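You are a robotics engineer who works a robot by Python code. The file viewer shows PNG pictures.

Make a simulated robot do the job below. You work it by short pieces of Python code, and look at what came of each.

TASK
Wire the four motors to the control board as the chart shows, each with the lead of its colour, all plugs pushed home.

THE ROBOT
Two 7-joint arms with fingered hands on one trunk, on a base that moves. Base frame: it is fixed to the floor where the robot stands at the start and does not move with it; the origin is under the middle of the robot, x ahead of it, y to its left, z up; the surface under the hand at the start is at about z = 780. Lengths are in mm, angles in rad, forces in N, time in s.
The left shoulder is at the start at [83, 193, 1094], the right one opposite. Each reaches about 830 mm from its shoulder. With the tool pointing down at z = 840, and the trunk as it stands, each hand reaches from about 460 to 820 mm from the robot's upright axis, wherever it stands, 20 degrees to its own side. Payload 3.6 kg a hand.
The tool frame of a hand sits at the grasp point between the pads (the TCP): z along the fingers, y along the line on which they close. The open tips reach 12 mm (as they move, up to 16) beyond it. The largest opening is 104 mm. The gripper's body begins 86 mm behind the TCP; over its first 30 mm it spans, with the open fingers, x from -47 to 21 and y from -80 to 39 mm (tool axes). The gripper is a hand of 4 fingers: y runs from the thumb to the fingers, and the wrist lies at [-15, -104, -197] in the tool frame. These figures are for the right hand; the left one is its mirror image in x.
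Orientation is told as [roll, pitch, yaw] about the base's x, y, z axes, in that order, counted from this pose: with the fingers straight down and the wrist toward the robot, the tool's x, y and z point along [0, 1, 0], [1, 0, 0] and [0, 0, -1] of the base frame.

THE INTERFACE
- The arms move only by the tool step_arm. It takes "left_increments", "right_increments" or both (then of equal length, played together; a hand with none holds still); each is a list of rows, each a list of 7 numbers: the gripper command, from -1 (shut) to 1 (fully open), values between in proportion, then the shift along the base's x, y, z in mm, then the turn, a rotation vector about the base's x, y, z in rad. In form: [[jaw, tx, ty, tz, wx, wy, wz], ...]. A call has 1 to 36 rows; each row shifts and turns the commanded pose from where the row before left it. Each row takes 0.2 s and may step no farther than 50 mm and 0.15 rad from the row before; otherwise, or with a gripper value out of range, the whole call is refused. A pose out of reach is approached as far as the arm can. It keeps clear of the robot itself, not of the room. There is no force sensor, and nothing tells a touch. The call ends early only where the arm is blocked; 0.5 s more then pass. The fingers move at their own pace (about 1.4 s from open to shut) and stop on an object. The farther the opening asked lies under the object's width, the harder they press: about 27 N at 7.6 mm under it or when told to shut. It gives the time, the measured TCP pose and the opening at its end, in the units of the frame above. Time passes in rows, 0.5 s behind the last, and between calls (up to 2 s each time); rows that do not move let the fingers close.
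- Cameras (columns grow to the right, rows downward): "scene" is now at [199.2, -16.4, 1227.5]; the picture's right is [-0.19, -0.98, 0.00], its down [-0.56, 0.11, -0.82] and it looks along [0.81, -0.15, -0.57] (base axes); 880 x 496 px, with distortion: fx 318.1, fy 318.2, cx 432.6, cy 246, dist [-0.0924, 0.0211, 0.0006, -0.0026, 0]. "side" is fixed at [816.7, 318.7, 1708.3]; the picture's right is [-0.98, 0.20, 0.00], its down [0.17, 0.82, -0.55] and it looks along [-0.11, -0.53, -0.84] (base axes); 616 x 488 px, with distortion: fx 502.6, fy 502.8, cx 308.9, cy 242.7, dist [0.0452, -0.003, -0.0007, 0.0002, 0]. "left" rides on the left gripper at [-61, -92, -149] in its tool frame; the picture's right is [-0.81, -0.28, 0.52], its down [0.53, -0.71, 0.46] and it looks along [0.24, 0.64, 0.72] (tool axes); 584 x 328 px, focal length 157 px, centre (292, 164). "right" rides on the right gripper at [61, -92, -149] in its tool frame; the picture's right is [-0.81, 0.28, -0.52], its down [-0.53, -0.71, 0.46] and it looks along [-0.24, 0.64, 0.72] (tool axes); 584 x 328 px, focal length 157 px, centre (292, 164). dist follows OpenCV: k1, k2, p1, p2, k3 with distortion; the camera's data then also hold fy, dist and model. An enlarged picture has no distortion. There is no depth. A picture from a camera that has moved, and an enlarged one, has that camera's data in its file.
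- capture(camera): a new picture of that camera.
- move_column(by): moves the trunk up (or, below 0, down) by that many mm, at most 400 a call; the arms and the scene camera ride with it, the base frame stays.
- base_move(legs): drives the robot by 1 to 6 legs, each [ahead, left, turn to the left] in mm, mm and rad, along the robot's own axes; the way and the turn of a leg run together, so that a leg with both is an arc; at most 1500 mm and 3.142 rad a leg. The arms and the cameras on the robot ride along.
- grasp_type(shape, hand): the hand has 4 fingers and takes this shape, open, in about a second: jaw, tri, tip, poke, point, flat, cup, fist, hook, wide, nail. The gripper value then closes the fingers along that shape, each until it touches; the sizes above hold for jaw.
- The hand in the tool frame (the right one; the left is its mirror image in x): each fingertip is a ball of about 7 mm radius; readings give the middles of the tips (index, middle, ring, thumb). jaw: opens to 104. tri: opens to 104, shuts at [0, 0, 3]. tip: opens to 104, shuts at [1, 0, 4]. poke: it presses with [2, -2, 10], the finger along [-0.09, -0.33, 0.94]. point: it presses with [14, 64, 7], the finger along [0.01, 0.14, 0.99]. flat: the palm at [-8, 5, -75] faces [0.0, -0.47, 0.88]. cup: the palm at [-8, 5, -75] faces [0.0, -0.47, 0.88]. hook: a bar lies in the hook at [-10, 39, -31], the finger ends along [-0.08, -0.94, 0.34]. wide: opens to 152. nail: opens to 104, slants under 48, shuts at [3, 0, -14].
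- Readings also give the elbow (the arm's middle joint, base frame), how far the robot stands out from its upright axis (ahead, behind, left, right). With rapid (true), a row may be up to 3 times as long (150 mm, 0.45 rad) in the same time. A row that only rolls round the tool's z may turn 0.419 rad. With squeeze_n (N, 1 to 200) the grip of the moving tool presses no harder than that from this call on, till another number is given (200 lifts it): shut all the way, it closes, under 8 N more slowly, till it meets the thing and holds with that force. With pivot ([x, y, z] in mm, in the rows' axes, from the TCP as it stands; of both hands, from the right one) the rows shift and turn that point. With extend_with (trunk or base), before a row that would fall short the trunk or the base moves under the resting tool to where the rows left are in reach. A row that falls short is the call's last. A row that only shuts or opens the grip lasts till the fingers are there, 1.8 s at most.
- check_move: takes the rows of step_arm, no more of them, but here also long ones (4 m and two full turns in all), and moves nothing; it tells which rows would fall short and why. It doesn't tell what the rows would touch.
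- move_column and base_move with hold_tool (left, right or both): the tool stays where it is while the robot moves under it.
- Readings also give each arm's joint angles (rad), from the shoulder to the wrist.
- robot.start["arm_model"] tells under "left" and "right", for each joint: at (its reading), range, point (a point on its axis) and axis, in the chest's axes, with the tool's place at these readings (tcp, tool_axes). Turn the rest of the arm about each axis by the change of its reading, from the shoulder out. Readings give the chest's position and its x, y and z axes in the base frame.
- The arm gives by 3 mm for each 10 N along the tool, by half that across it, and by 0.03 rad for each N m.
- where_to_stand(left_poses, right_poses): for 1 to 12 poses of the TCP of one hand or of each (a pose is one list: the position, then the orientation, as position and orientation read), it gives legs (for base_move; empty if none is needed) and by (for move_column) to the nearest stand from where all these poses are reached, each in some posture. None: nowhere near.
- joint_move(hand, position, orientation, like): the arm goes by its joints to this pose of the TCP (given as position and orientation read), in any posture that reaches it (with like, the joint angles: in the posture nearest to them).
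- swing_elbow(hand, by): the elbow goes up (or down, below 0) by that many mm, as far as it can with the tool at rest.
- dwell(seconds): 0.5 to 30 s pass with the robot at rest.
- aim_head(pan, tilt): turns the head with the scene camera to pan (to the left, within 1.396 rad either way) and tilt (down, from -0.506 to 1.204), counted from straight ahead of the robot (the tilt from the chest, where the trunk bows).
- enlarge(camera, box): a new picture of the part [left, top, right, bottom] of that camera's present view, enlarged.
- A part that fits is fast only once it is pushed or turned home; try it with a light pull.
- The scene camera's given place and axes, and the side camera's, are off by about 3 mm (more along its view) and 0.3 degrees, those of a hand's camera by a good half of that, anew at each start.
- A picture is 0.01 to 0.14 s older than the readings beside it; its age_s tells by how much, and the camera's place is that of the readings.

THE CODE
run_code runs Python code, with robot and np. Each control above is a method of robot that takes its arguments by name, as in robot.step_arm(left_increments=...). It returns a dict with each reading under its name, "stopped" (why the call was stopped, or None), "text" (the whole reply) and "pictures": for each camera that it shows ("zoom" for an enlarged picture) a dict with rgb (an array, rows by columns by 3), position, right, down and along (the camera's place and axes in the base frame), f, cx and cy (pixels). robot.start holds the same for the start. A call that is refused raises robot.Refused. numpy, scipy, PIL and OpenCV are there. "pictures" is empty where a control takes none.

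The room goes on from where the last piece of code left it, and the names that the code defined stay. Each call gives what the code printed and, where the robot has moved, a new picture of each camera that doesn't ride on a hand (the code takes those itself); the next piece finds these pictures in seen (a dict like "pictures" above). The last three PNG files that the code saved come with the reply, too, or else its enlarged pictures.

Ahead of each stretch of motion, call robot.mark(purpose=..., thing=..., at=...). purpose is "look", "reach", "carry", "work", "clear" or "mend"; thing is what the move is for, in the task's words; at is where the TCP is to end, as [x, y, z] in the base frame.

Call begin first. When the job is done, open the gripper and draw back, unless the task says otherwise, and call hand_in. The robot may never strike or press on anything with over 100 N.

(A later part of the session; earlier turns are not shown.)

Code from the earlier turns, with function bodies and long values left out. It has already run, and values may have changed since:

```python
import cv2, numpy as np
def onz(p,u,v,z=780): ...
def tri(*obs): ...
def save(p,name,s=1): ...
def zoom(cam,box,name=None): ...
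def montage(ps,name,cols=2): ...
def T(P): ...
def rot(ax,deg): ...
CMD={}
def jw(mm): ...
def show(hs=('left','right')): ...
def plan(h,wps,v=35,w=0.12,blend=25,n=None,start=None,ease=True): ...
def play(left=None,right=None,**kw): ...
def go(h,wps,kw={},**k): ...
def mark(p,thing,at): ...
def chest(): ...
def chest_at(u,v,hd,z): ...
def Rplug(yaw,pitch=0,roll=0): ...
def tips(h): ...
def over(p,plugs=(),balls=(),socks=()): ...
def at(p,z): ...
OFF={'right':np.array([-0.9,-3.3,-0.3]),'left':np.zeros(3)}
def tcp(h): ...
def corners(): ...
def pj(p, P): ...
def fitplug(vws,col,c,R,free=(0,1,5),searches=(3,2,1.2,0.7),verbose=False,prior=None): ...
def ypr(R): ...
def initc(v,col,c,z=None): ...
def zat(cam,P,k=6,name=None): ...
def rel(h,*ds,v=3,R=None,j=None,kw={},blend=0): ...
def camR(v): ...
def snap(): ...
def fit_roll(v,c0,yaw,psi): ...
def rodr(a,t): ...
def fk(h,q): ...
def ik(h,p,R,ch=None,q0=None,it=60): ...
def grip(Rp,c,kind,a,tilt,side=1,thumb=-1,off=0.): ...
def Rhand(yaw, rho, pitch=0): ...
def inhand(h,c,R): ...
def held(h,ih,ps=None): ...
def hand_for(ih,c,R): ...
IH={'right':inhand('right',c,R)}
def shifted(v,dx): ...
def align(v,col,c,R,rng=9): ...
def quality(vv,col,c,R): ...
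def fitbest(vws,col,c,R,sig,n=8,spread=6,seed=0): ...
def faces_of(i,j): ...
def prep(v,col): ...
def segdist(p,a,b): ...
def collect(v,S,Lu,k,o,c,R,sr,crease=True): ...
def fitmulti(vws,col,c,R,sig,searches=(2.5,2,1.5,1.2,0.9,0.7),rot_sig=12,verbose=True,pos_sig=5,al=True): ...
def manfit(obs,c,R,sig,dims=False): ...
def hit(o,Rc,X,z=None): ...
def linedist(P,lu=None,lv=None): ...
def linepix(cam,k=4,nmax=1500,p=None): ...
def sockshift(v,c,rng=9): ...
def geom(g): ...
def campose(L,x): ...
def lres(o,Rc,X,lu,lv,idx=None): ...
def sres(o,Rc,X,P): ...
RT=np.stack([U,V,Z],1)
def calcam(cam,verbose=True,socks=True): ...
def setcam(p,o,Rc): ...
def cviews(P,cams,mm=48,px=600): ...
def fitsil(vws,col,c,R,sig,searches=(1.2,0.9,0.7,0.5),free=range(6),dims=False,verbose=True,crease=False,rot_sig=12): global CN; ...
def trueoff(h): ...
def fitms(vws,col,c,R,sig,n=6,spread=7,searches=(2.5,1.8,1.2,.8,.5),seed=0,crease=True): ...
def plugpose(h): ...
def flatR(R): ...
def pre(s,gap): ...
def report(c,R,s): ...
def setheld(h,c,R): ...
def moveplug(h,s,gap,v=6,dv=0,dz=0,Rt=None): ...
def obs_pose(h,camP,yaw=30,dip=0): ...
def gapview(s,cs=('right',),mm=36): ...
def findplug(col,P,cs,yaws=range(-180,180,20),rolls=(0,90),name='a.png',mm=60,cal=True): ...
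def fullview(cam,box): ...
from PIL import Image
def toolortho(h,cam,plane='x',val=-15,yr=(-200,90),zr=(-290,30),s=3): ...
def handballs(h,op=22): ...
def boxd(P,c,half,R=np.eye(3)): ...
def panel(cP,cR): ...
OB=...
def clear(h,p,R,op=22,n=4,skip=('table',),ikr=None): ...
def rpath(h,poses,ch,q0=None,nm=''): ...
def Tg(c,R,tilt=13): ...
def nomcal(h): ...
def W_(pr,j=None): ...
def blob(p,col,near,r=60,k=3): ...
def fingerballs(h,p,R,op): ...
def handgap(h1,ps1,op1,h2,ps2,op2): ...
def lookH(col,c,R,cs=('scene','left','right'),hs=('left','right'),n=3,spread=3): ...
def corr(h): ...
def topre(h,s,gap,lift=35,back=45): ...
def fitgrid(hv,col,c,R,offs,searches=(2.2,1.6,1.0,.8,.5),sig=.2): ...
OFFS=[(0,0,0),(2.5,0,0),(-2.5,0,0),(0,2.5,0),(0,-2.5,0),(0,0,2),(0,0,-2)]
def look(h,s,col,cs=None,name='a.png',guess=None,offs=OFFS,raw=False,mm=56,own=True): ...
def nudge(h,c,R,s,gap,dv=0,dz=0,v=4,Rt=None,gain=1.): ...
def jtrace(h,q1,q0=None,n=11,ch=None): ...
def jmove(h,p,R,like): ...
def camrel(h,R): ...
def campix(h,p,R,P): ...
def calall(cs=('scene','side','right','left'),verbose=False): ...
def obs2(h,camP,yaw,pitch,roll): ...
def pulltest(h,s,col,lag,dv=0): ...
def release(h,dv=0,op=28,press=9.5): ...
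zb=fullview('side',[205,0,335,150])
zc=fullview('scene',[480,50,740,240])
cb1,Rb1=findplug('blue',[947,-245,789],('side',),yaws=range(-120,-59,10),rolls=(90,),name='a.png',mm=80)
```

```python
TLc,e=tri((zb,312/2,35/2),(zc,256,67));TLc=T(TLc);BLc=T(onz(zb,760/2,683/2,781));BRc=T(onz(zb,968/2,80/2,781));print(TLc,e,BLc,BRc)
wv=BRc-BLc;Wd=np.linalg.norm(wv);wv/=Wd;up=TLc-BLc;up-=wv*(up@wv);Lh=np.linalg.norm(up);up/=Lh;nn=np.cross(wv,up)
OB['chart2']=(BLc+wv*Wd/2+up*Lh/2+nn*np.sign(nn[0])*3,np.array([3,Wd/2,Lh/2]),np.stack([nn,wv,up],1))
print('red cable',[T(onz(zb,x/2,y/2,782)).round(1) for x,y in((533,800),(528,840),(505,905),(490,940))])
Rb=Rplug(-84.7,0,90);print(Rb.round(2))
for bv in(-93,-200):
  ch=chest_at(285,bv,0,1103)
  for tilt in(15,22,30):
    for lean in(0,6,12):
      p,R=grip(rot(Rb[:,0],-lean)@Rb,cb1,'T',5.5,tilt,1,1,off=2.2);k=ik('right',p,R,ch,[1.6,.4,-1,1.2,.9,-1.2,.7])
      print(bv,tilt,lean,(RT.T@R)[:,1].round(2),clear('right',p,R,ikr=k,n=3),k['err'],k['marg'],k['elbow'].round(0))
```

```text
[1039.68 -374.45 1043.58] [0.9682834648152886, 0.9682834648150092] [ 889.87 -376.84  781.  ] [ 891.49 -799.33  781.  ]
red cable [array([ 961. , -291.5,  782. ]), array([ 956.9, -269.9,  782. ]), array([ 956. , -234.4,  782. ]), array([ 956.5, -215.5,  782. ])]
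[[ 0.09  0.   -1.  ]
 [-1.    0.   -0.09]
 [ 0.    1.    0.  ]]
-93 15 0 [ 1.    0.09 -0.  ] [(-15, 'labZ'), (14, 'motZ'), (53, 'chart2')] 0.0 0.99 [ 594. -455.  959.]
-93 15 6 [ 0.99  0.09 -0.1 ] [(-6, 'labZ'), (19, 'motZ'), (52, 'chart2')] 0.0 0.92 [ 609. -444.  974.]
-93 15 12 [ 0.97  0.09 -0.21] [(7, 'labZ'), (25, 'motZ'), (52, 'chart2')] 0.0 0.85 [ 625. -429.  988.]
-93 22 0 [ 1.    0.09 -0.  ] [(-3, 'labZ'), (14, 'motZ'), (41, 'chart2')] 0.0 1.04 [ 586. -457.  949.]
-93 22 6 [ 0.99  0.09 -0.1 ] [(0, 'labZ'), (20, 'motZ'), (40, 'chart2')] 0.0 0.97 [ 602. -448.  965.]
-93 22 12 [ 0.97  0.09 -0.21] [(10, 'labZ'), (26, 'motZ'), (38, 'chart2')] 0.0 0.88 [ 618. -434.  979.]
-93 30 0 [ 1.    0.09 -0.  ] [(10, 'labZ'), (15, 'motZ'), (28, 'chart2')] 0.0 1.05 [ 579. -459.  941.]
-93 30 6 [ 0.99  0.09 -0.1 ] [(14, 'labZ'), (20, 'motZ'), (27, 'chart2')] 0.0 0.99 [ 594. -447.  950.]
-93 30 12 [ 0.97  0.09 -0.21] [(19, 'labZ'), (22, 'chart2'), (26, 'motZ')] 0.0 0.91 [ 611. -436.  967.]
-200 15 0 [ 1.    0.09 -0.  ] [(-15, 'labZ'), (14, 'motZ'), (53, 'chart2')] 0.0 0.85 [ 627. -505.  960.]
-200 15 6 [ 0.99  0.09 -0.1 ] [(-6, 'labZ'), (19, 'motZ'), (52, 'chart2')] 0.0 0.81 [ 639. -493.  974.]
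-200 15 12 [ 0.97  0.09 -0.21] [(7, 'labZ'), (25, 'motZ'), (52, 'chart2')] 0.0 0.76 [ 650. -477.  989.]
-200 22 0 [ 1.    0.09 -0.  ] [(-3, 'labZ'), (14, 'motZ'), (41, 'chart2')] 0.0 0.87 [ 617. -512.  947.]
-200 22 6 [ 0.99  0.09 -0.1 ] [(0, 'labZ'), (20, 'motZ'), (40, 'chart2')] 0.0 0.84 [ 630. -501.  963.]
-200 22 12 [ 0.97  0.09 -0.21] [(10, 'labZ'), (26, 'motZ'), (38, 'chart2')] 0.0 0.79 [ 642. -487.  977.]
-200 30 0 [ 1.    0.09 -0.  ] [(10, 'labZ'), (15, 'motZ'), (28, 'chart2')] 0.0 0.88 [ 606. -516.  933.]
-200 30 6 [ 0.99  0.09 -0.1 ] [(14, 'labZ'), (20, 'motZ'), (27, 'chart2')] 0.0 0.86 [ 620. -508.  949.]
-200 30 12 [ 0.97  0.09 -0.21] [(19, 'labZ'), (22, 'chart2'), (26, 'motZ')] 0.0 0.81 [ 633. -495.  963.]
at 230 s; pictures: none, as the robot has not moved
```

```python
ch=chest_at(288,-93,0,1104)
gB=grip(rot(Rb[:,0],-5)@Rb,at(cb1,789.1),'T',5.5,29,1,1,off=3.0)
def TgR(c,R,tilt=29): return grip(R,np.array(c,float),'T',5.5,tilt,1,1,off=2)
Rw=CMD['right'][1]
qa=rpath('right',[(np.array([790,-260,965.]),Rw)],ch)
Pm=gB[0]+[-15,10,175];kB=ik('right',Pm,gB[1],ch,[1.6,.4,-1,1.2,.9,-1.2,.7]);print(kB);jtrace('right',kB['q'],qa,n=9,ch=ch)
HP=np.array([760,-70,930.]);Rh=Rplug(-25,0,145)
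q=rpath('right',[(gB[0]+[0,0,90],gB[1]),gB,TgR([945,-215,1000],Rplug(-85,-5,95)),TgR([940,-170,1200],Rplug(-80,-15,140)),TgR([930,-150,1370],Rplug(-75,-25,170)),TgR([780,-130,1370],Rplug(-70,-25,170)),TgR([770,-130,1230],Rplug(-60,-20,165)),TgR(HP,Rh)],ch,kB['q'],'R')
gi=grip(Rh,HP,'W',-3.5,42,-1,-1,off=-1.2);F=rot([1,0,0],180)
q=rpath('left',[(np.array([720,130,1000.]),gi[1]),gi,grip(F,pre('bE',0),'W',-3.5,42,-1,-1),grip(F,pre('mE',0),'W',-3.5,42,-1,-1)],ch,None,'L')
rpath('right',[obs2('right',[738,-277,875],25,-60,35),obs2('right',[738,-442,875],25,-60,35)],ch,[1.2,.4,-.5,1.7,1.8,-1,-1.5],'obs')
```

```text
0 [ 790. -260.  965.] err 0.0 marg 0.29 [ 1.92  1.29 -1.2   2.23 -1.58  0.81  2.22] elb [ 482. -578. 1078.] wr [ 675. -367. 1124.] [(100, 'labZ'), (109, 'motZ')]
{'q': array([ 1.88,  0.74, -0.97,  1.43,  1.4 , -1.23,  0.68]), 'err': 0.0, 'marg': 0.78, 'elbow': array([ 611.89, -477.92, 1044.71]), 'wrist': array([ 854.06, -354.31, 1144.13])}
0.0 [ 790. -260.  965.] [ 482. -578. 1078.] [(100, 'labZ'), (109, 'motZ')]
0.1 [ 805. -200. 1025.] [ 501. -569. 1073.] [(124, 'labZ'), (133, 'labE')]
0.2 [ 840. -179. 1099.] [ 519. -560. 1069.] [(175, 'labE'), (177, 'labZ')]
0.4 [ 894. -197. 1157.] [ 537. -549. 1065.] [(184, 'wall'), (222, 'labZ')]
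0.5 [ 954. -239. 1174.] [ 554. -537. 1061.] [(120, 'wall'), (187, 'chart2')]
0.6 [1001. -279. 1143.] [ 570. -524. 1056.] [(69, 'wall'), (127, 'chart2')]
0.8 [1017. -295. 1078.] [ 585. -509. 1052.] [(49, 'wall'), (66, 'chart2')]
0.9 [ 993. -278. 1010.] [ 599. -494. 1048.] [(48, 'chart2'), (64, 'wall')]
1.0 [ 933. -238.  970.] [ 612. -478. 1045.] [(57, 'labZ'), (76, 'chart2')]
R 0 [ 948. -248.  885.] err 0.0 marg 0.93 [ 1.74  0.72 -1.    1.34  1.37 -1.07  0.56] elb [ 606. -474. 1010.] wr [ 869. -364. 1059.] [(22, 'labZ'), (43, 'motZ')]
R 1 [ 948. -248.  795.] err 0.0 marg 1.08 [ 1.59  0.68 -1.    1.25  1.34 -0.92  0.46] elb [ 597. -463.  970.] wr [ 869. -364.  969.] [(12, 'labZ'), (19, 'motZ')]
R 2 [ 945. -222. 1006.] err 0.0 marg 0.83 [ 1.93  0.73 -0.99  1.53  1.25 -1.18  0.73] elb [ 615. -476. 1056.] wr [ 835. -327. 1170.] [(91, 'labZ'), (101, 'wall')]
R 3 [ 937. -177. 1205.] err 0.0 marg 0.76 [ 1.96  0.7  -0.73  1.76  0.99 -0.91  0.48] elb [ 621. -471. 1067.] wr [ 763. -307. 1259.] [(128, 'wall'), (259, 'chart2')]
R 4 [ 927. -157. 1374.] err 0.0 marg 0.84 [ 2.1   0.44 -0.44  1.42  1.38 -0.81 -0.4 ] elb [ 658. -408. 1105.] wr [ 786. -330. 1353.] [(151, 'wall'), (287, 'chart2')]
R 5 [ 777. -138. 1374.] err 0.0 marg 0.56 [ 2.05  0.59 -0.37  1.95  1.27 -0.93  0.09] elb [ 636. -450. 1094.] wr [ 652. -322. 1353.] [(300, 'wall'), (335, 'labZ')]
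R 6 [ 769. -138. 1234.] err 0.0 marg 0.32 [ 1.54  0.69 -0.26  2.19  1.42 -0.73 -0.05] elb [ 587. -479.  978.] wr [ 668. -337. 1216.] [(266, 'labZ'), (270, 'motZ')]
R 7 [765. -77. 933.] err 0.0 marg 0.76 [ 1.03  0.36 -0.31  1.71  1.97 -1.16 -0.84] elb [ 524. -386.  840.] wr [ 781. -300.  942.] [(51, 'motZ'), (56, 'labZ')]
L 0 [ 720.  130. 1000.] err 0.0 marg 0.54 [ 0.81  0.87  0.26  1.9   2.27 -1.47 -1.48] elb [443. 342. 909.] wr [ 685.  340. 1068.] [(161, 'board'), (200, 'labX')]
L 1 [755. -67. 931.] err 0.0 marg 0.48 [ 0.97  0.57 -0.27  2.04  1.79 -1.1  -1.38] elb [497. 260. 856.] wr [ 720.  143. 1000.] [(101, 'board'), (109, 'motE')]
L 2 [814.  24. 818.] err 0.0 marg 0.4 [ 1.04  0.84 -0.62  2.11  1.   -0.93 -0.98] elb [489. 322. 907.] wr [694. 128. 975.] [(13, 'board'), (104, 'motE')]
L 3 [ 815. -141.  818.] err 0.0 marg 0.5 [ 1.34  0.47 -1.04  2.01  0.58 -1.05 -0.56] elb [580. 217. 893.] wr [694. -36. 975.] [(14, 'motE'), (52, 'motZ')]
obs 0 [ 838. -121.  885.] err 0.0 marg 0.71 [ 1.01  0.51 -0.37  1.81  1.7  -0.98 -1.79] elb [ 511. -429.  853.] wr [ 761. -320.  952.] [(12, 'motE'), (31, 'labE')]
obs 1 [ 838. -286.  885.] err 0.0 marg 0.66 [ 0.93  0.64 -0.01  1.6   1.96 -1.35 -2.03] elb [ 483. -473.  869.] wr [ 761. -485.  952.] [(22, 'motZ'), (37, 'labZ')]
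at 230 s; pictures: none, as the robot has not moved
```

```python
ch=chest()
qa=rpath('right',[(np.array([750,-260,930.]),Rw)],ch)
Pm=gB[0]+[-25,10,165];kB=ik('right',Pm,gB[1],ch,[1.6,.4,-1,1.2,.9,-1.2,.7]);print(kB);jtrace('right',kB['q'],qa,n=9,ch=ch)
HP=np.array([715,-70,935.])
q=rpath('right',[(gB[0]+[0,0,90],gB[1]),gB,TgR([940,-215,1000],Rplug(-85,-5,100)),TgR([935,-170,1200],Rplug(-80,-15,145)),TgR([925,-150,1370],Rplug(-75,-25,172)),TgR([770,-130,1370],Rplug(-70,-25,170)),TgR([750,-130,1230],Rplug(-60,-20,165)),TgR(HP,Rh)],ch,kB['q'],'R')
```

```text
0 [ 750. -260.  930.] err 0.0 marg 0.39 [ 1.87  1.22 -1.26  2.12 -1.62  0.74  2.15] elb [ 429. -569. 1066.] wr [ 635. -367. 1089.] [(106, 'motZ'), (126, 'labZ')]
{'q': array([ 1.93,  0.54, -0.93,  1.05,  1.37, -1.23,  0.46]), 'err': 0.0, 'marg': 0.78, 'elbow': array([ 576.88, -426.83, 1049.39]), 'wrist': array([ 844.04, -354.33, 1134.13])}
0.0 [ 750. -260.  930.] [ 429. -569. 1066.] [(106, 'motZ'), (126, 'labZ')]
0.1 [ 786. -208.  997.] [ 452. -557. 1062.] [(117, 'labZ'), (130, 'labE')]
0.2 [ 838. -196. 1076.] [ 474. -543. 1058.] [(153, 'labZ'), (158, 'labE')]
0.4 [ 899. -225. 1134.] [ 495. -528. 1055.] [(177, 'wall'), (200, 'labZ')]
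0.5 [ 958. -276. 1149.] [ 515. -510. 1053.] [(115, 'wall'), (146, 'chart2')]
0.6 [ 998. -319. 1116.] [ 533. -491. 1051.] [(71, 'wall'), (84, 'chart2')]
0.8 [1007. -329. 1051.] [ 549. -471. 1050.] [(40, 'chart2'), (58, 'wall')]
0.9 [ 980. -297.  989.] [ 564. -449. 1049.] [(33, 'chart2'), (76, 'wall')]
1.0 [ 923. -238.  960.] [ 577. -427. 1049.] [(44, 'labZ'), (78, 'chart2')]
R 0 [ 948. -248.  885.] err 0.0 marg 0.78 [ 1.85  0.45 -0.93  0.81  1.38 -1.1   0.26] elb [ 584. -402. 1027.] wr [ 869. -364. 1059.] [(22, 'labZ'), (43, 'motZ')]
R 1 [ 948. -248.  795.] err 0.0 marg 0.62 [ 1.73  0.38 -0.88  0.66  1.38 -0.97  0.09] elb [ 581. -381.  990.] wr [ 869. -364.  969.] [(12, 'labZ'), (19, 'motZ')]
R 2 [ 940. -222. 1006.] err 0.0 marg 0.91 [ 1.92  0.57 -0.91  1.24  1.2  -1.09  0.52] elb [ 572. -436. 1049.] wr [ 817. -329. 1159.] [(88, 'labZ'), (103, 'labE')]
R 3 [ 932. -177. 1205.] err 0.0 marg 0.96 [ 1.93  0.56 -0.69  1.49  1.05 -0.75  0.19] elb [ 573. -437. 1057.] wr [ 757. -312. 1242.] [(136, 'wall'), (259, 'labZ')]
R 4 [ 922. -157. 1374.] err 0.0 marg 0.69 [ 2.16  0.29 -0.38  1.06  1.53 -0.81 -0.79] elb [ 602. -366. 1124.] wr [ 784. -332. 1347.] [(157, 'wall'), (310, 'labZ')]
R 5 [ 767. -138. 1374.] err 0.0 marg 0.76 [ 2.04  0.51 -0.39  1.75  1.33 -0.88 -0.13] elb [ 579. -429. 1091.] wr [ 642. -322. 1353.] [(310, 'wall'), (354, 'labZ')]
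R 6 [ 749. -138. 1234.] err 0.0 marg 0.5 [ 1.58  0.6  -0.29  2.01  1.5  -0.75 -0.25] elb [ 536. -456.  977.] wr [ 648. -337. 1216.] [(288, 'labZ'), (288, 'motZ')]
R 7 [720. -77. 938.] err 0.0 marg 0.73 [ 1.11  0.33 -0.32  1.61  1.99 -1.19 -0.86] elb [ 475. -379.  850.] wr [ 736. -300.  947.] [(84, 'motZ'), (99, 'labZ')]
at 230 s; pictures: none, as the robot has not moved
```

```python
Pm=np.array([860,-190,990.]);kB=ik('right',Pm,gB[1],ch,[1.6,.4,-1,1.2,.9,-1.2,.7]);jtrace('right',kB['q'],qa,n=9,ch=ch)
release('right',dv=-0.8)
p,R=CMD['right'];zt=(RT.T@R)[:,2];p0=T(p)
gi=grip(Rh,HP,'W',-3.5,42,-1,-1,off=-1.2)
mark('clear','yellow plug in motor Z',[750,-260,930])
Rr=plan('right',[(p0-45*zt,None,None),([750,-260,930],None,jw(22))],v=25)
L=plan('left',[([780,-50,930],None,None),([670,100,985],gi[1],jw(29))],v=35,w=0.12)
play(left=L,right=Rr);show()
calall(('side','scene'));hv=cviews(pre('mZ',-8.3)+[4,0,0],('side','scene'),mm=44);cz,Rz,vv=fitgrid(hv,'yellow',pre('mZ',-8.0),np.eye(3),OFFS[:1]+OFFS[5:]);report(cz,Rz,'mZ');montage(hv,'a.png')
```

```text
0.0 [ 750. -260.  930.] [ 429. -569. 1066.] [(106, 'motZ'), (126, 'labZ')]
0.1 [ 767. -198.  994.] [ 448. -560. 1063.] [(131, 'labZ'), (138, 'labE')]
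0.2 [ 801. -173. 1070.] [ 467. -549. 1060.] [(162, 'labE'), (166, 'labZ')]
0.4 [ 849. -185. 1129.] [ 485. -536. 1058.] [(200, 'labE'), (201, 'labZ')]
0.5 [ 900. -217. 1150.] [ 501. -523. 1057.] [(173, 'wall'), (214, 'labZ')]
0.6 [ 939. -246. 1128.] [ 517. -508. 1056.] [(130, 'wall'), (169, 'chart2')]
0.8 [ 949. -252. 1076.] [ 532. -493. 1056.] [(116, 'wall'), (120, 'chart2')]
0.9 [ 922. -230. 1021.] [ 546. -476. 1056.] [(98, 'labZ'), (114, 'labE')]
1.0 [ 860. -190.  990.] [ 559. -459. 1057.] [(72, 'labE'), (80, 'labZ')]
left T [670.11 101.05 985.2 ] rpy [  42.17  -35.12 -114.94] w 28.9 err [0.11 1.05 0.2 ] [-0.17 -0.07  0.16] elbow [364.47 376.5  962.8 ] q [ 0.82  1.1  -0.04  1.91  2.45 -1.18 -1.71]
right T [ 752.27 -263.06  931.1 ] rpy [-41.25   1.26  92.3 ] w 20.4 err [ 2.27 -3.06  1.1 ] [-0.4   0.14 -0.13] elbow [ 434.23 -567.06 1135.3 ] q [ 2.54  1.19 -2.04  2.1  -1.47  0.5   2.11]
base [217.59 -93.22] -0.46 chest [ 285.21  -91.55 1104.8 ] t 236.2
90.25 [58.75 31.5 ] [ 828.83 -250.09  815.4 ] [-0.27  0.9  -4.45]
90.25 [58.75 31.5 ] [ 828.83 -250.09  815.4 ] [-0.28  0.91 -4.48]
90.25 [58.75 31.5 ] [ 828.83 -250.09  815.4 ] [-0.28  0.91 -4.47]
tip - socket [ 8.17  0.77 -0.46] yaw,pitch,roll [-0.27  0.9  -4.45]
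at 236 s; pictures: scene, side, a.png
```

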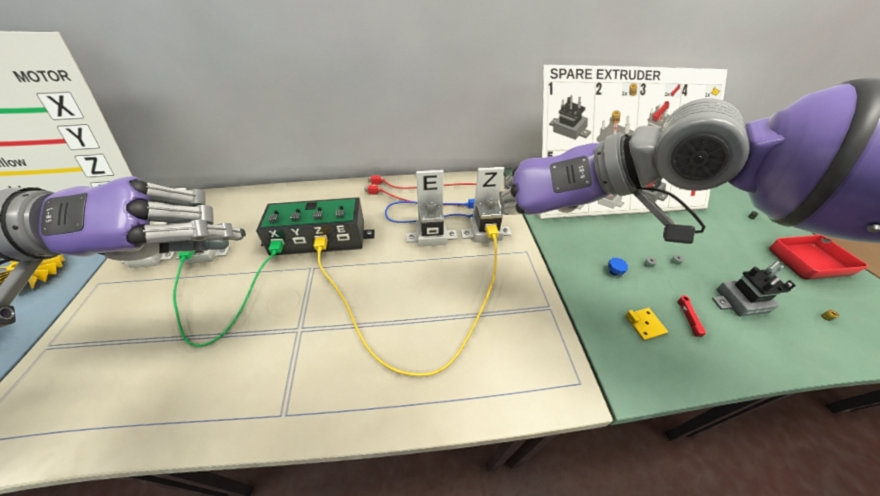

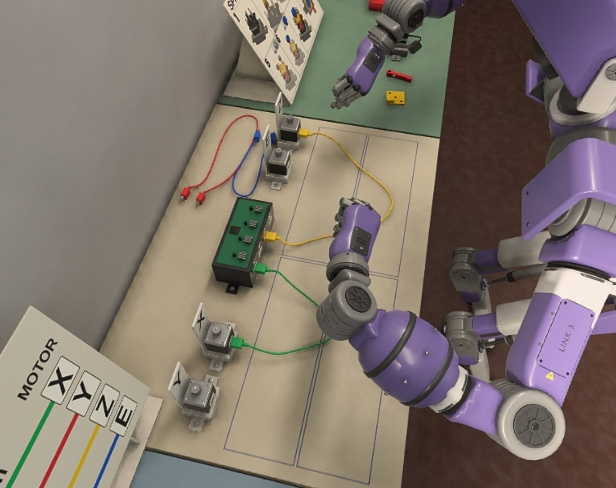

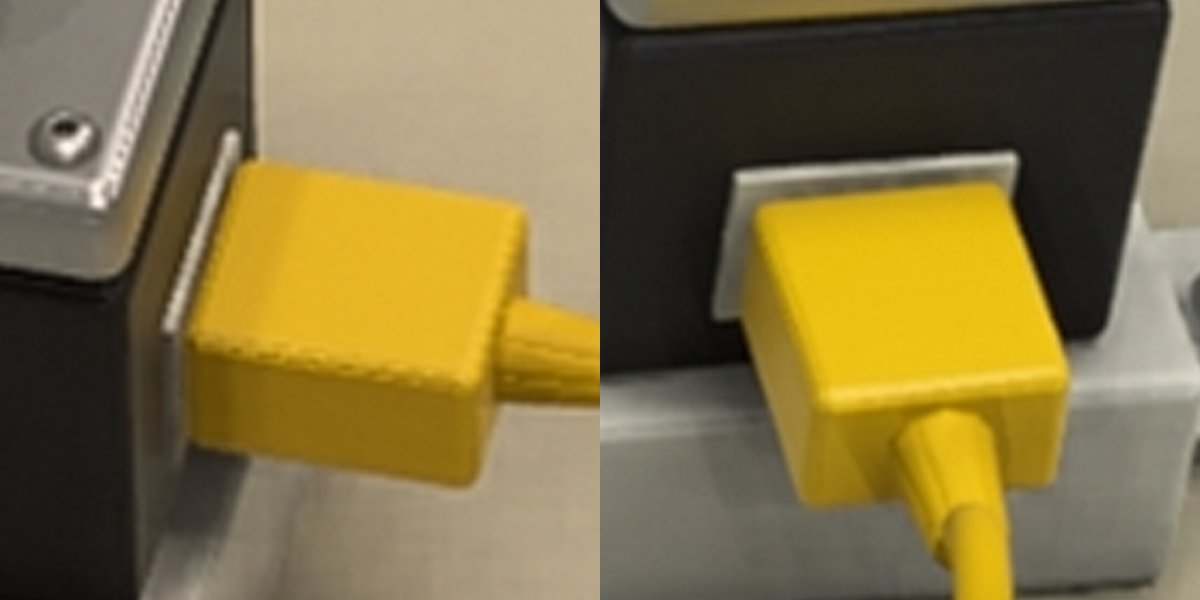

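```python
hv=cviews(cb1,('side','scene'),mm=64);cb1,Rb1,vv=fitgrid(hv,'blue',at(cb1,789.1),Rb,OFFS[:3]);montage([over(v,[(cb1,Rb1)]) for v in vv],'b.png')
Rb=Rplug(ypr(Rb1)[0],0,90);gB=grip(rot(Rb[:,0],-5)@Rb,at(cb1,789.1),'T',5.5,29,1,1,off=3.0)
jtrace('right',kB['q'],n=6)
mark('reach','blue lead: outer plug',gB[0])
jmove('right',Pm,gB[1],kB['q']);show(['right'])
wp=[(gB[0]+[-5,0,150],gB[1],None),(gB[0]+[0,0,100],None,None),(gB[0]+[0,0,27],None,None)]
go('right',wp,v=28);show(['right'])
cb1,Rb1=lookH('blue',cb1,Rb1,cs=('side','right','left'),hs=('right',))
```

```text
71.25 [47.75 23.5 ] [ 946.94 -240.25  789.22] [-87.18   0.29  92.64]
71.25 [47.75 23.5 ] [ 946.94 -240.25  789.22] [-87.17   0.3   92.64]
71.25 [47.75 23.5 ] [ 946.94 -240.25  789.22] [-87.18   0.29  92.65]
0.0 [ 755. -263.  930.] [ 432. -566. 1135.] [(103, 'motZ'), (122, 'labZ')]
0.2 [ 807. -189. 1036.] [ 464. -549. 1133.] [(134, 'labZ'), (137, 'labE')]
0.4 [ 879. -191. 1127.] [ 494. -529. 1123.] [(196, 'labZ'), (196, 'wall')]
0.6 [ 939. -234. 1131.] [ 521. -507. 1107.] [(131, 'wall'), (182, 'chart2')]
0.8 [ 939. -242. 1054.] [ 542. -483. 1084.] [(122, 'wall'), (124, 'chart2')]
1.0 [ 859. -190.  991.] [ 558. -459. 1057.] [(73, 'labE'), (81, 'labZ')]
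right T [ 859.86 -189.15  991.4 ] rpy [29.16  4.81  2.86] w 20.4 err [-0.14  0.85  1.4 ] [ 0.17 -0.18  0.03] elbow [ 556.33 -457.29 1054.7 ] q [ 1.93  0.66 -0.99  1.49  1.31 -1.26  0.86]
base [217.55 -93.13] -0.46 chest [ 285.17  -91.46 1104.6 ] t 239.9
right T [ 947.79 -246.3   821.4 ] rpy [28.82  5.04  3.03] w 20.4 err [-0.06  1.26 -1.  ] [-0.18  0.03  0.23] elbow [ 575.15 -395.07 1000.7 ] q [ 1.75  0.43 -0.93  0.77  1.36 -0.98  0.24]
base [217.55 -93.13] -0.46 chest [ 285.26  -91.41 1104.6 ] t 242.5
50.75 [49.5   1.25  0.  ] [ 947.92 -244.29  784.63] [-85.26  -2.4   91.31]
50.5 [54.5 -4.   0. ] [ 946.62 -239.52  789.81] [-85.41  -1.77  91.13]
48.25 [51.   -2.75  0.  ] [ 946.64 -239.75  789.57] [-85.17  -1.95  91.07]
right tips in plug frame [[0.8, 30.4, -17.3], [1.5, 34.6, 18.8]] tcp [ 3.5 35.3  0.1] OFF [-0.6 -0.  -1.3]
at 242 s; pictures: scene, side, b.png, a.png
```

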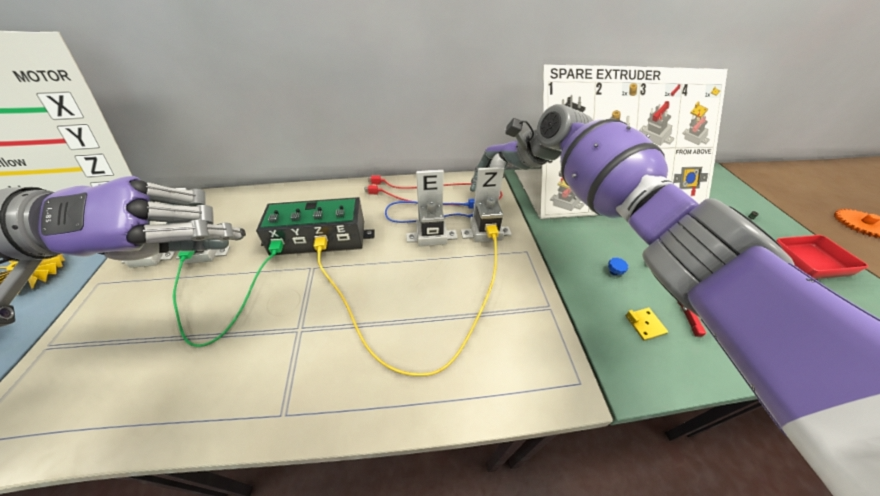

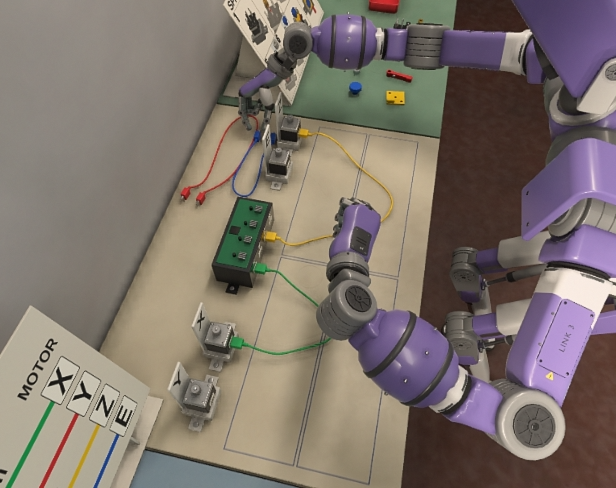

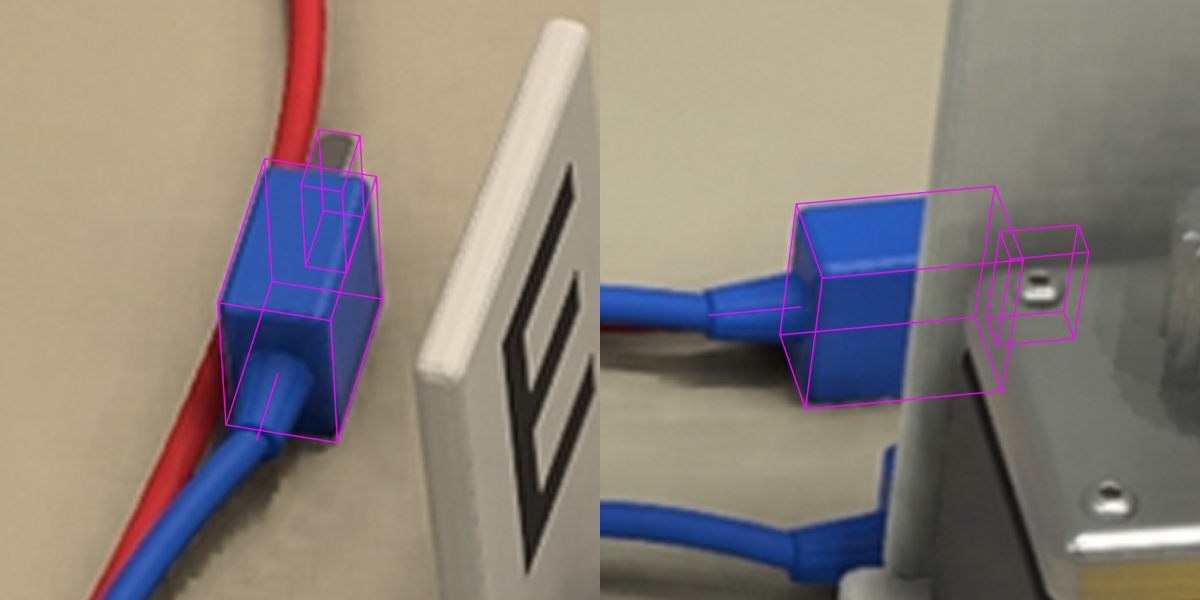

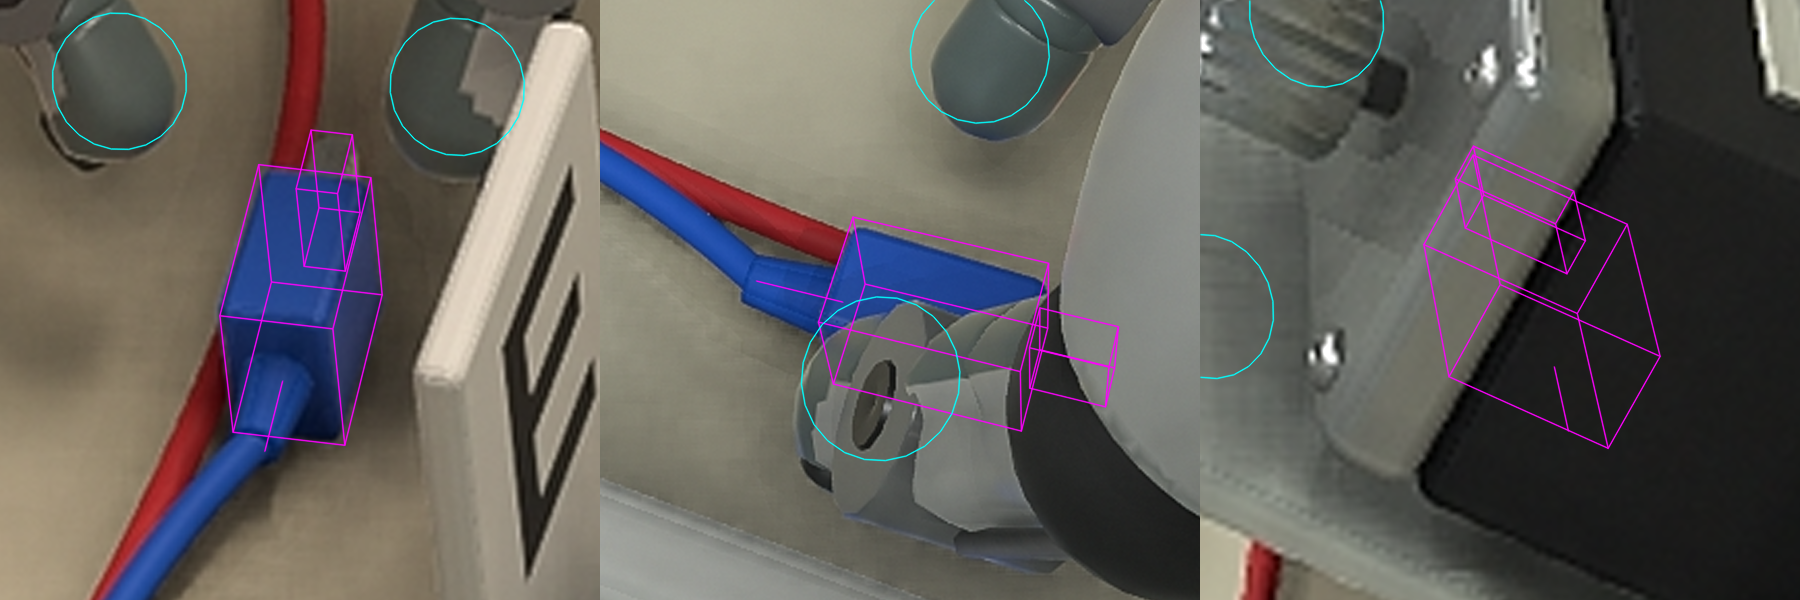

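```python
cb1=np.array([946.94,-240.25,789.1]);Rb1=Rplug(-86,0,91.5)
d=gB[0]-tcp('right');print(d);rel('right',d+[0,0,0.3],v=10);show(['right'])
nomcal('right');hv=cviews(cb1,('side','right'),mm=64)
montage([over(v,[(cb1,Rb1)],balls=tips('right')[[0,3]]+OFF['right']) for v in hv],'a.png');print((tips('right')[[0,3]]+OFF['right']-cb1)@Rb1)
```

```text
[  0.67  -1.23 -24.68]
right T [ 947.85 -248.14  798.8 ] rpy [28.82  5.04  2.92] w 20.4 err [-0.68  0.65  0.78] [-0.18  0.03  0.11] elbow [ 577.71 -387.56  989.7 ] q [ 1.73  0.4  -0.92  0.72  1.36 -0.95  0.19]
base [217.55 -93.13] -0.46 chest [ 285.17  -91.46 1104.6 ] t 243.7
[[  5.26   3.22 -17.34]
 [  6.2    7.61  18.72]]
at 244 s; pictures: scene, side, a.png
```

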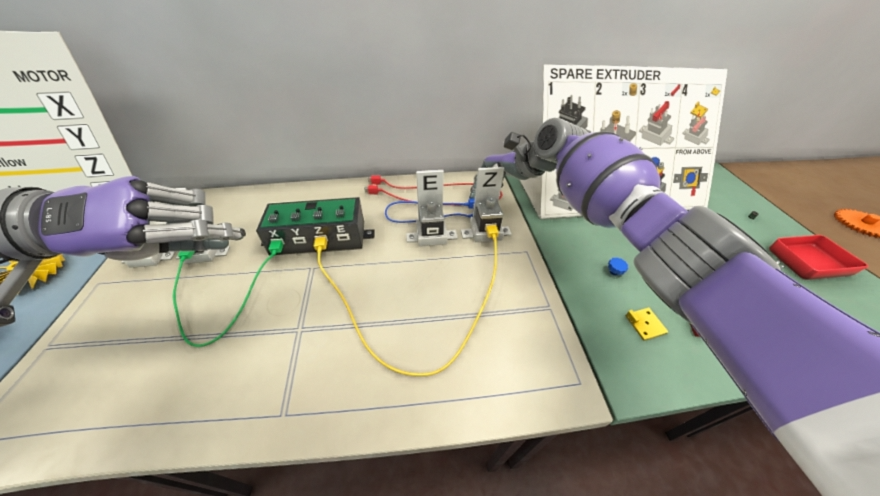

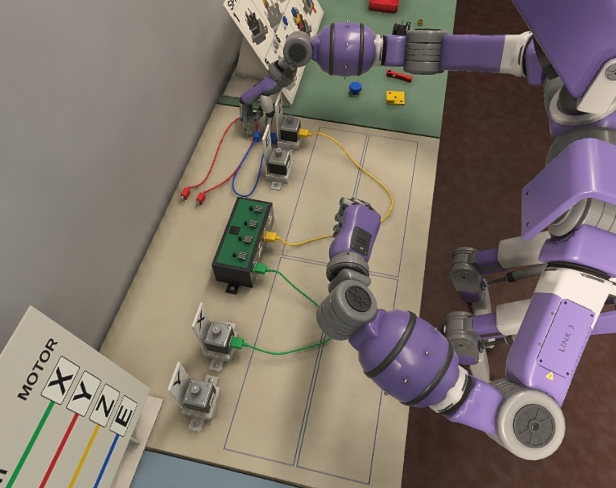

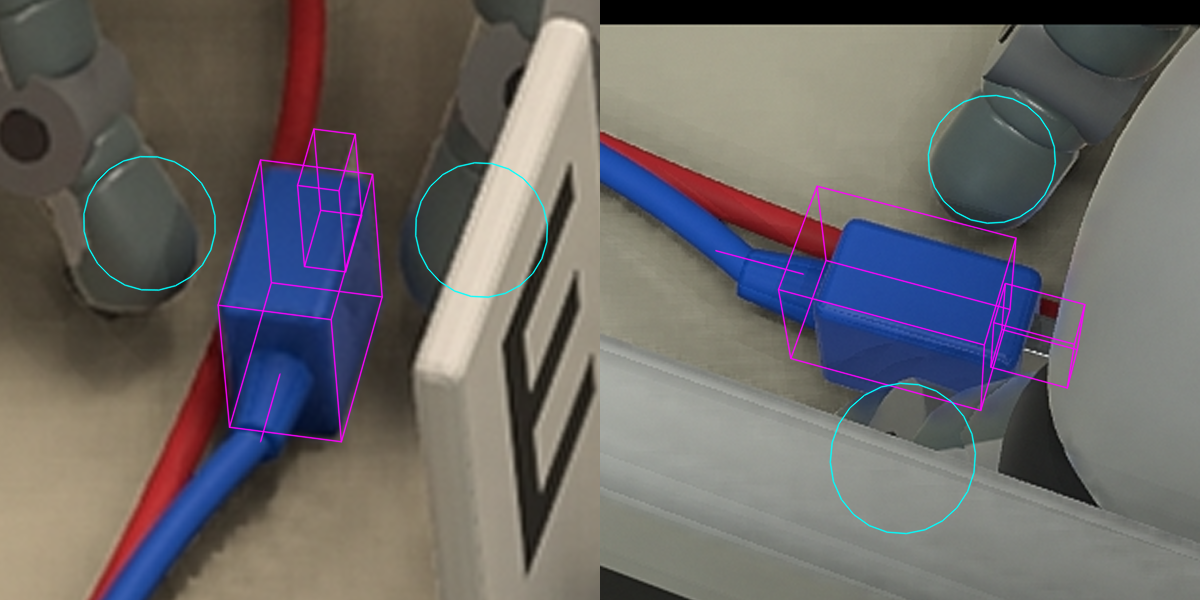

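```python
cf=fitsil(hv[1:],'blue',cb1+[-2.5,-3,0],Rb1,[.01],(2.5,1.5,1,.6),free=(0,1),verbose=True)[0]
dh=cb1-cf;ry=cb1-T(hv[1]['position']);ry/=np.linalg.norm(ry);ti=tips('right')[0]+OFF['right']
for t in(-2,0,2,4): print(t,(dh+t*ry).round(1),pj(hv[0],[ti+dh+t*ry])[0].round())
montage([cv2.resize(hv[0]['rgb'][100:400,0:300],None,fx=2,fy=2)],'a.png',1)
```

```text
n [58] mad 0.143 c [ 945.11 -244.39  789.1 ] ypr [-86.   -0.   91.5] off [[0.0, 0.0]] 
-2 [1.  3.8 1.8] [[128. 234.]]
0 [1.8 4.1 0. ] [[122. 248.]]
2 [ 2.6  4.5 -1.8] [[115. 261.]]
4 [ 3.4  4.8 -3.6] [[109. 274.]]
at 244 s; pictures: a.png
```

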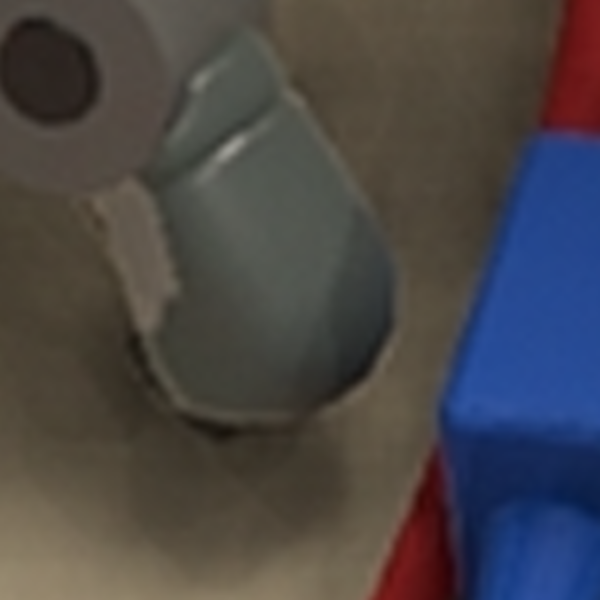

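```python
OFF['right']=OFF['right']+[1.2,3.6,0.3]
rel('right',[-0.2,-3.3,-2.0],v=3,j=jw(18),kw=dict(squeeze_n=14))
play(right=[[-1,0,0,0,0,0,0]],squeeze_n=14);show(['right'])
nomcal('right');calall(('scene',));hv=cviews(cb1,('side','right','scene'),mm=64)
c,R,vv=fitgrid([hv[0],hv[2]],'blue',cb1,Rb1,OFFS[:3])
montage([over(v,[(c,R)],balls=tips('right')[[0,3]]+OFF['right']) for v in hv],'a.png',3);print((tips('right')[[0,3]]+OFF['right']-c)@R)
IH['right']=inhand('right',c-OFF['right'],R)
```

```text
right T [ 948.98 -251.9   797.1 ] rpy [28.82  5.04  2.92] w 6.5 err [0.66 0.18 1.08] [-0.18  0.03  0.11] elbow [ 577.71 -387.56  989.7 ] q [ 1.73  0.4  -0.91  0.7   1.37 -0.95  0.17]
base [217.55 -93.13] -0.46 chest [ 285.17  -91.46 1104.6 ] t 246.3
60.25 [42.75 17.5 ] [ 946.03 -241.16  789.66] [-79.2   -2.97  90.86]
57.0 [31. 26.] [ 946.59 -241.49  789.28] [-74.49   2.25  88.  ]
57.0 [31. 26.] [ 946.59 -241.48  789.28] [-74.5    2.27  88.01]
[[  5.83   1.82 -10.59]
 [  5.65   4.12   9.13]]
at 246 s; pictures: scene, side, a.png
```

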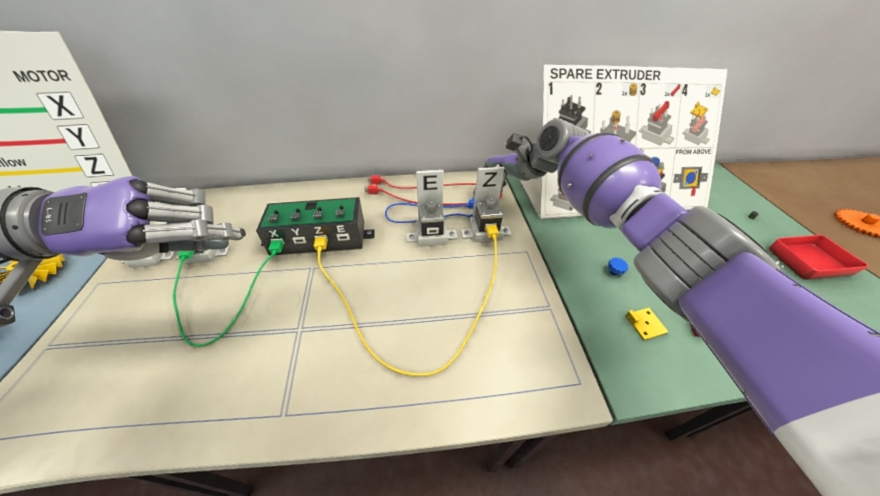

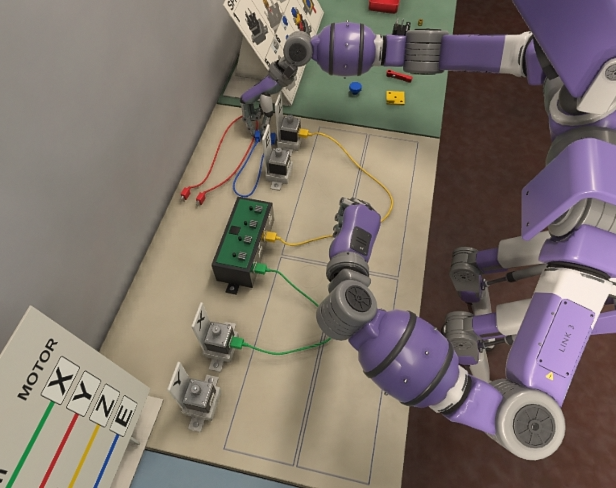

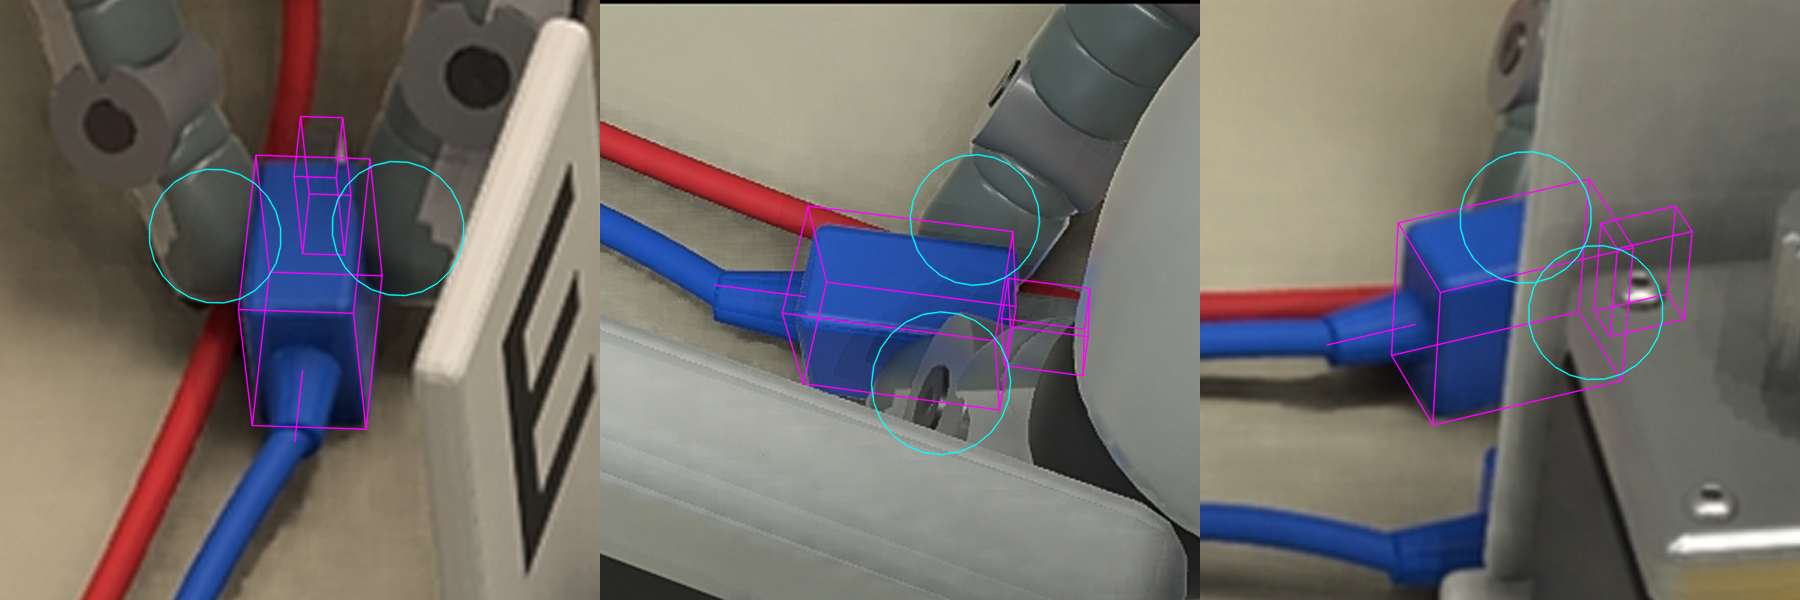

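```python
mark('carry','blue lead: lift it out from behind the motors',[770,-130,1370])
p0=T(CMD['right'][0])
go('right',[(p0+[0,0,60],None,None),(p0+[0,8,130],None,None),W_(TgR([945,-200,1030],Rplug(-85,-5,105)))],v=28);show(['right'])
save(zoom('scene',[330,40,600,260]),'a.png')
```

```text
right T [ 942.27 -205.83 1035.3 ] rpy [ 23.78 -14.95   6.53] w 5.0 err [-1.96  1.13 -0.46] [-0.04 -0.02  0.18] elbow [ 572.86 -434.   1060.6 ] q [ 1.96  0.57 -0.94  1.27  1.18 -1.03  0.55]
base [217.59 -93.22] -0.46 chest [ 285.21  -91.55 1104.6 ] t 248.9
at 249 s; pictures: scene, side, a.png
```

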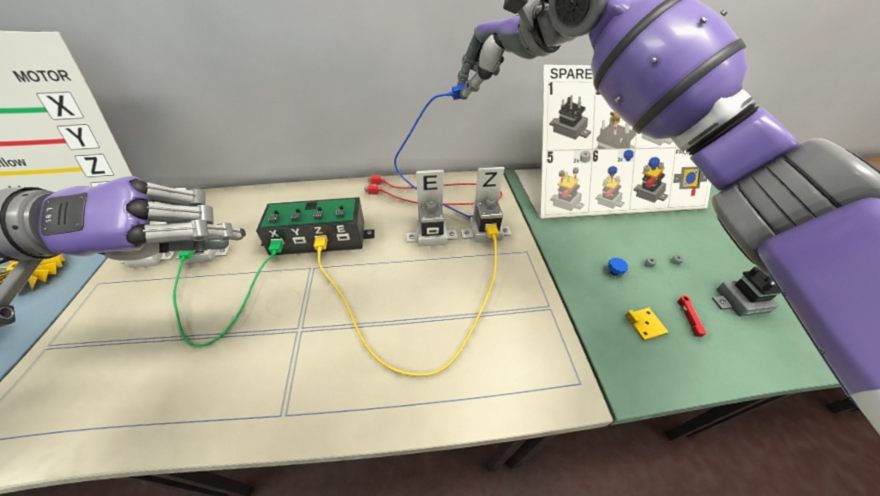

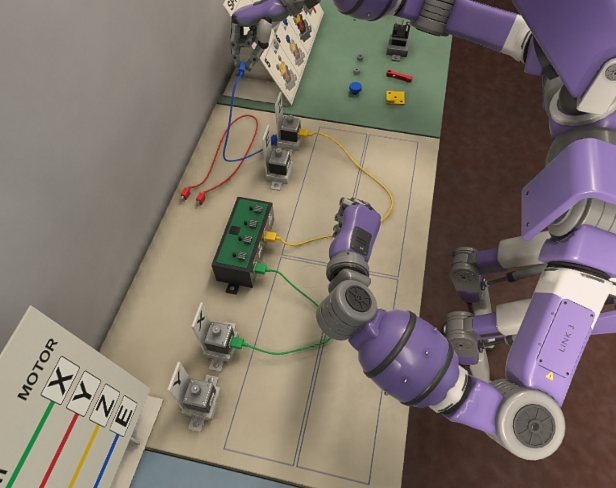

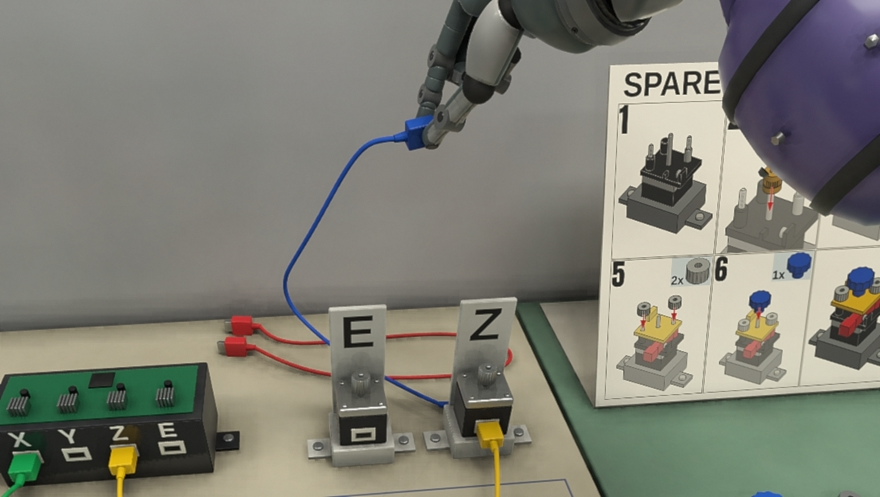

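```python
ps=[TgR([938,-258,1170],Rplug(-80,-15,140)),TgR([930,-258,1370],Rplug(-75,-25,168))]
rpath('right',ps,chest())
go('right',[W_(p_) for p_ in ps],v=26,blend=40);show(['right'])
save(zoom('scene',[330,0,630,260]),'a.png')
```

```text
0 [ 935. -265. 1175.] err 0.0 marg 1.07 [ 1.9   0.72 -0.66  1.42  1.32 -0.77 -0.02] elb [ 544. -477. 1055.] wr [ 761. -395. 1229.] [(130, 'wall'), (186, 'chart2')]
 1 [ 927. -265. 1374.] err 0.0 marg 0.73 [ 2.23  0.37 -0.21  0.85  1.55 -1.04 -0.93] elb [ 589. -395. 1147.] wr [ 782. -436. 1359.] [(151, 'wall'), (324, 'chart2')]
right T [ 927.74 -264.16 1376.3 ] rpy [-37.18 -62.28  78.38] w 5.0 err [1.16 1.17 2.19] [-0.17 -0.07 -0.11] elbow [ 577.53 -414.82 1158.6 ] q [ 2.29  0.47 -0.49  0.83  1.81 -0.93 -0.96]
base [217.59 -93.22] -0.46 chest [ 285.37  -90.93 1102.  ] t 253.7
at 254 s; pictures: scene, side, a.png
```

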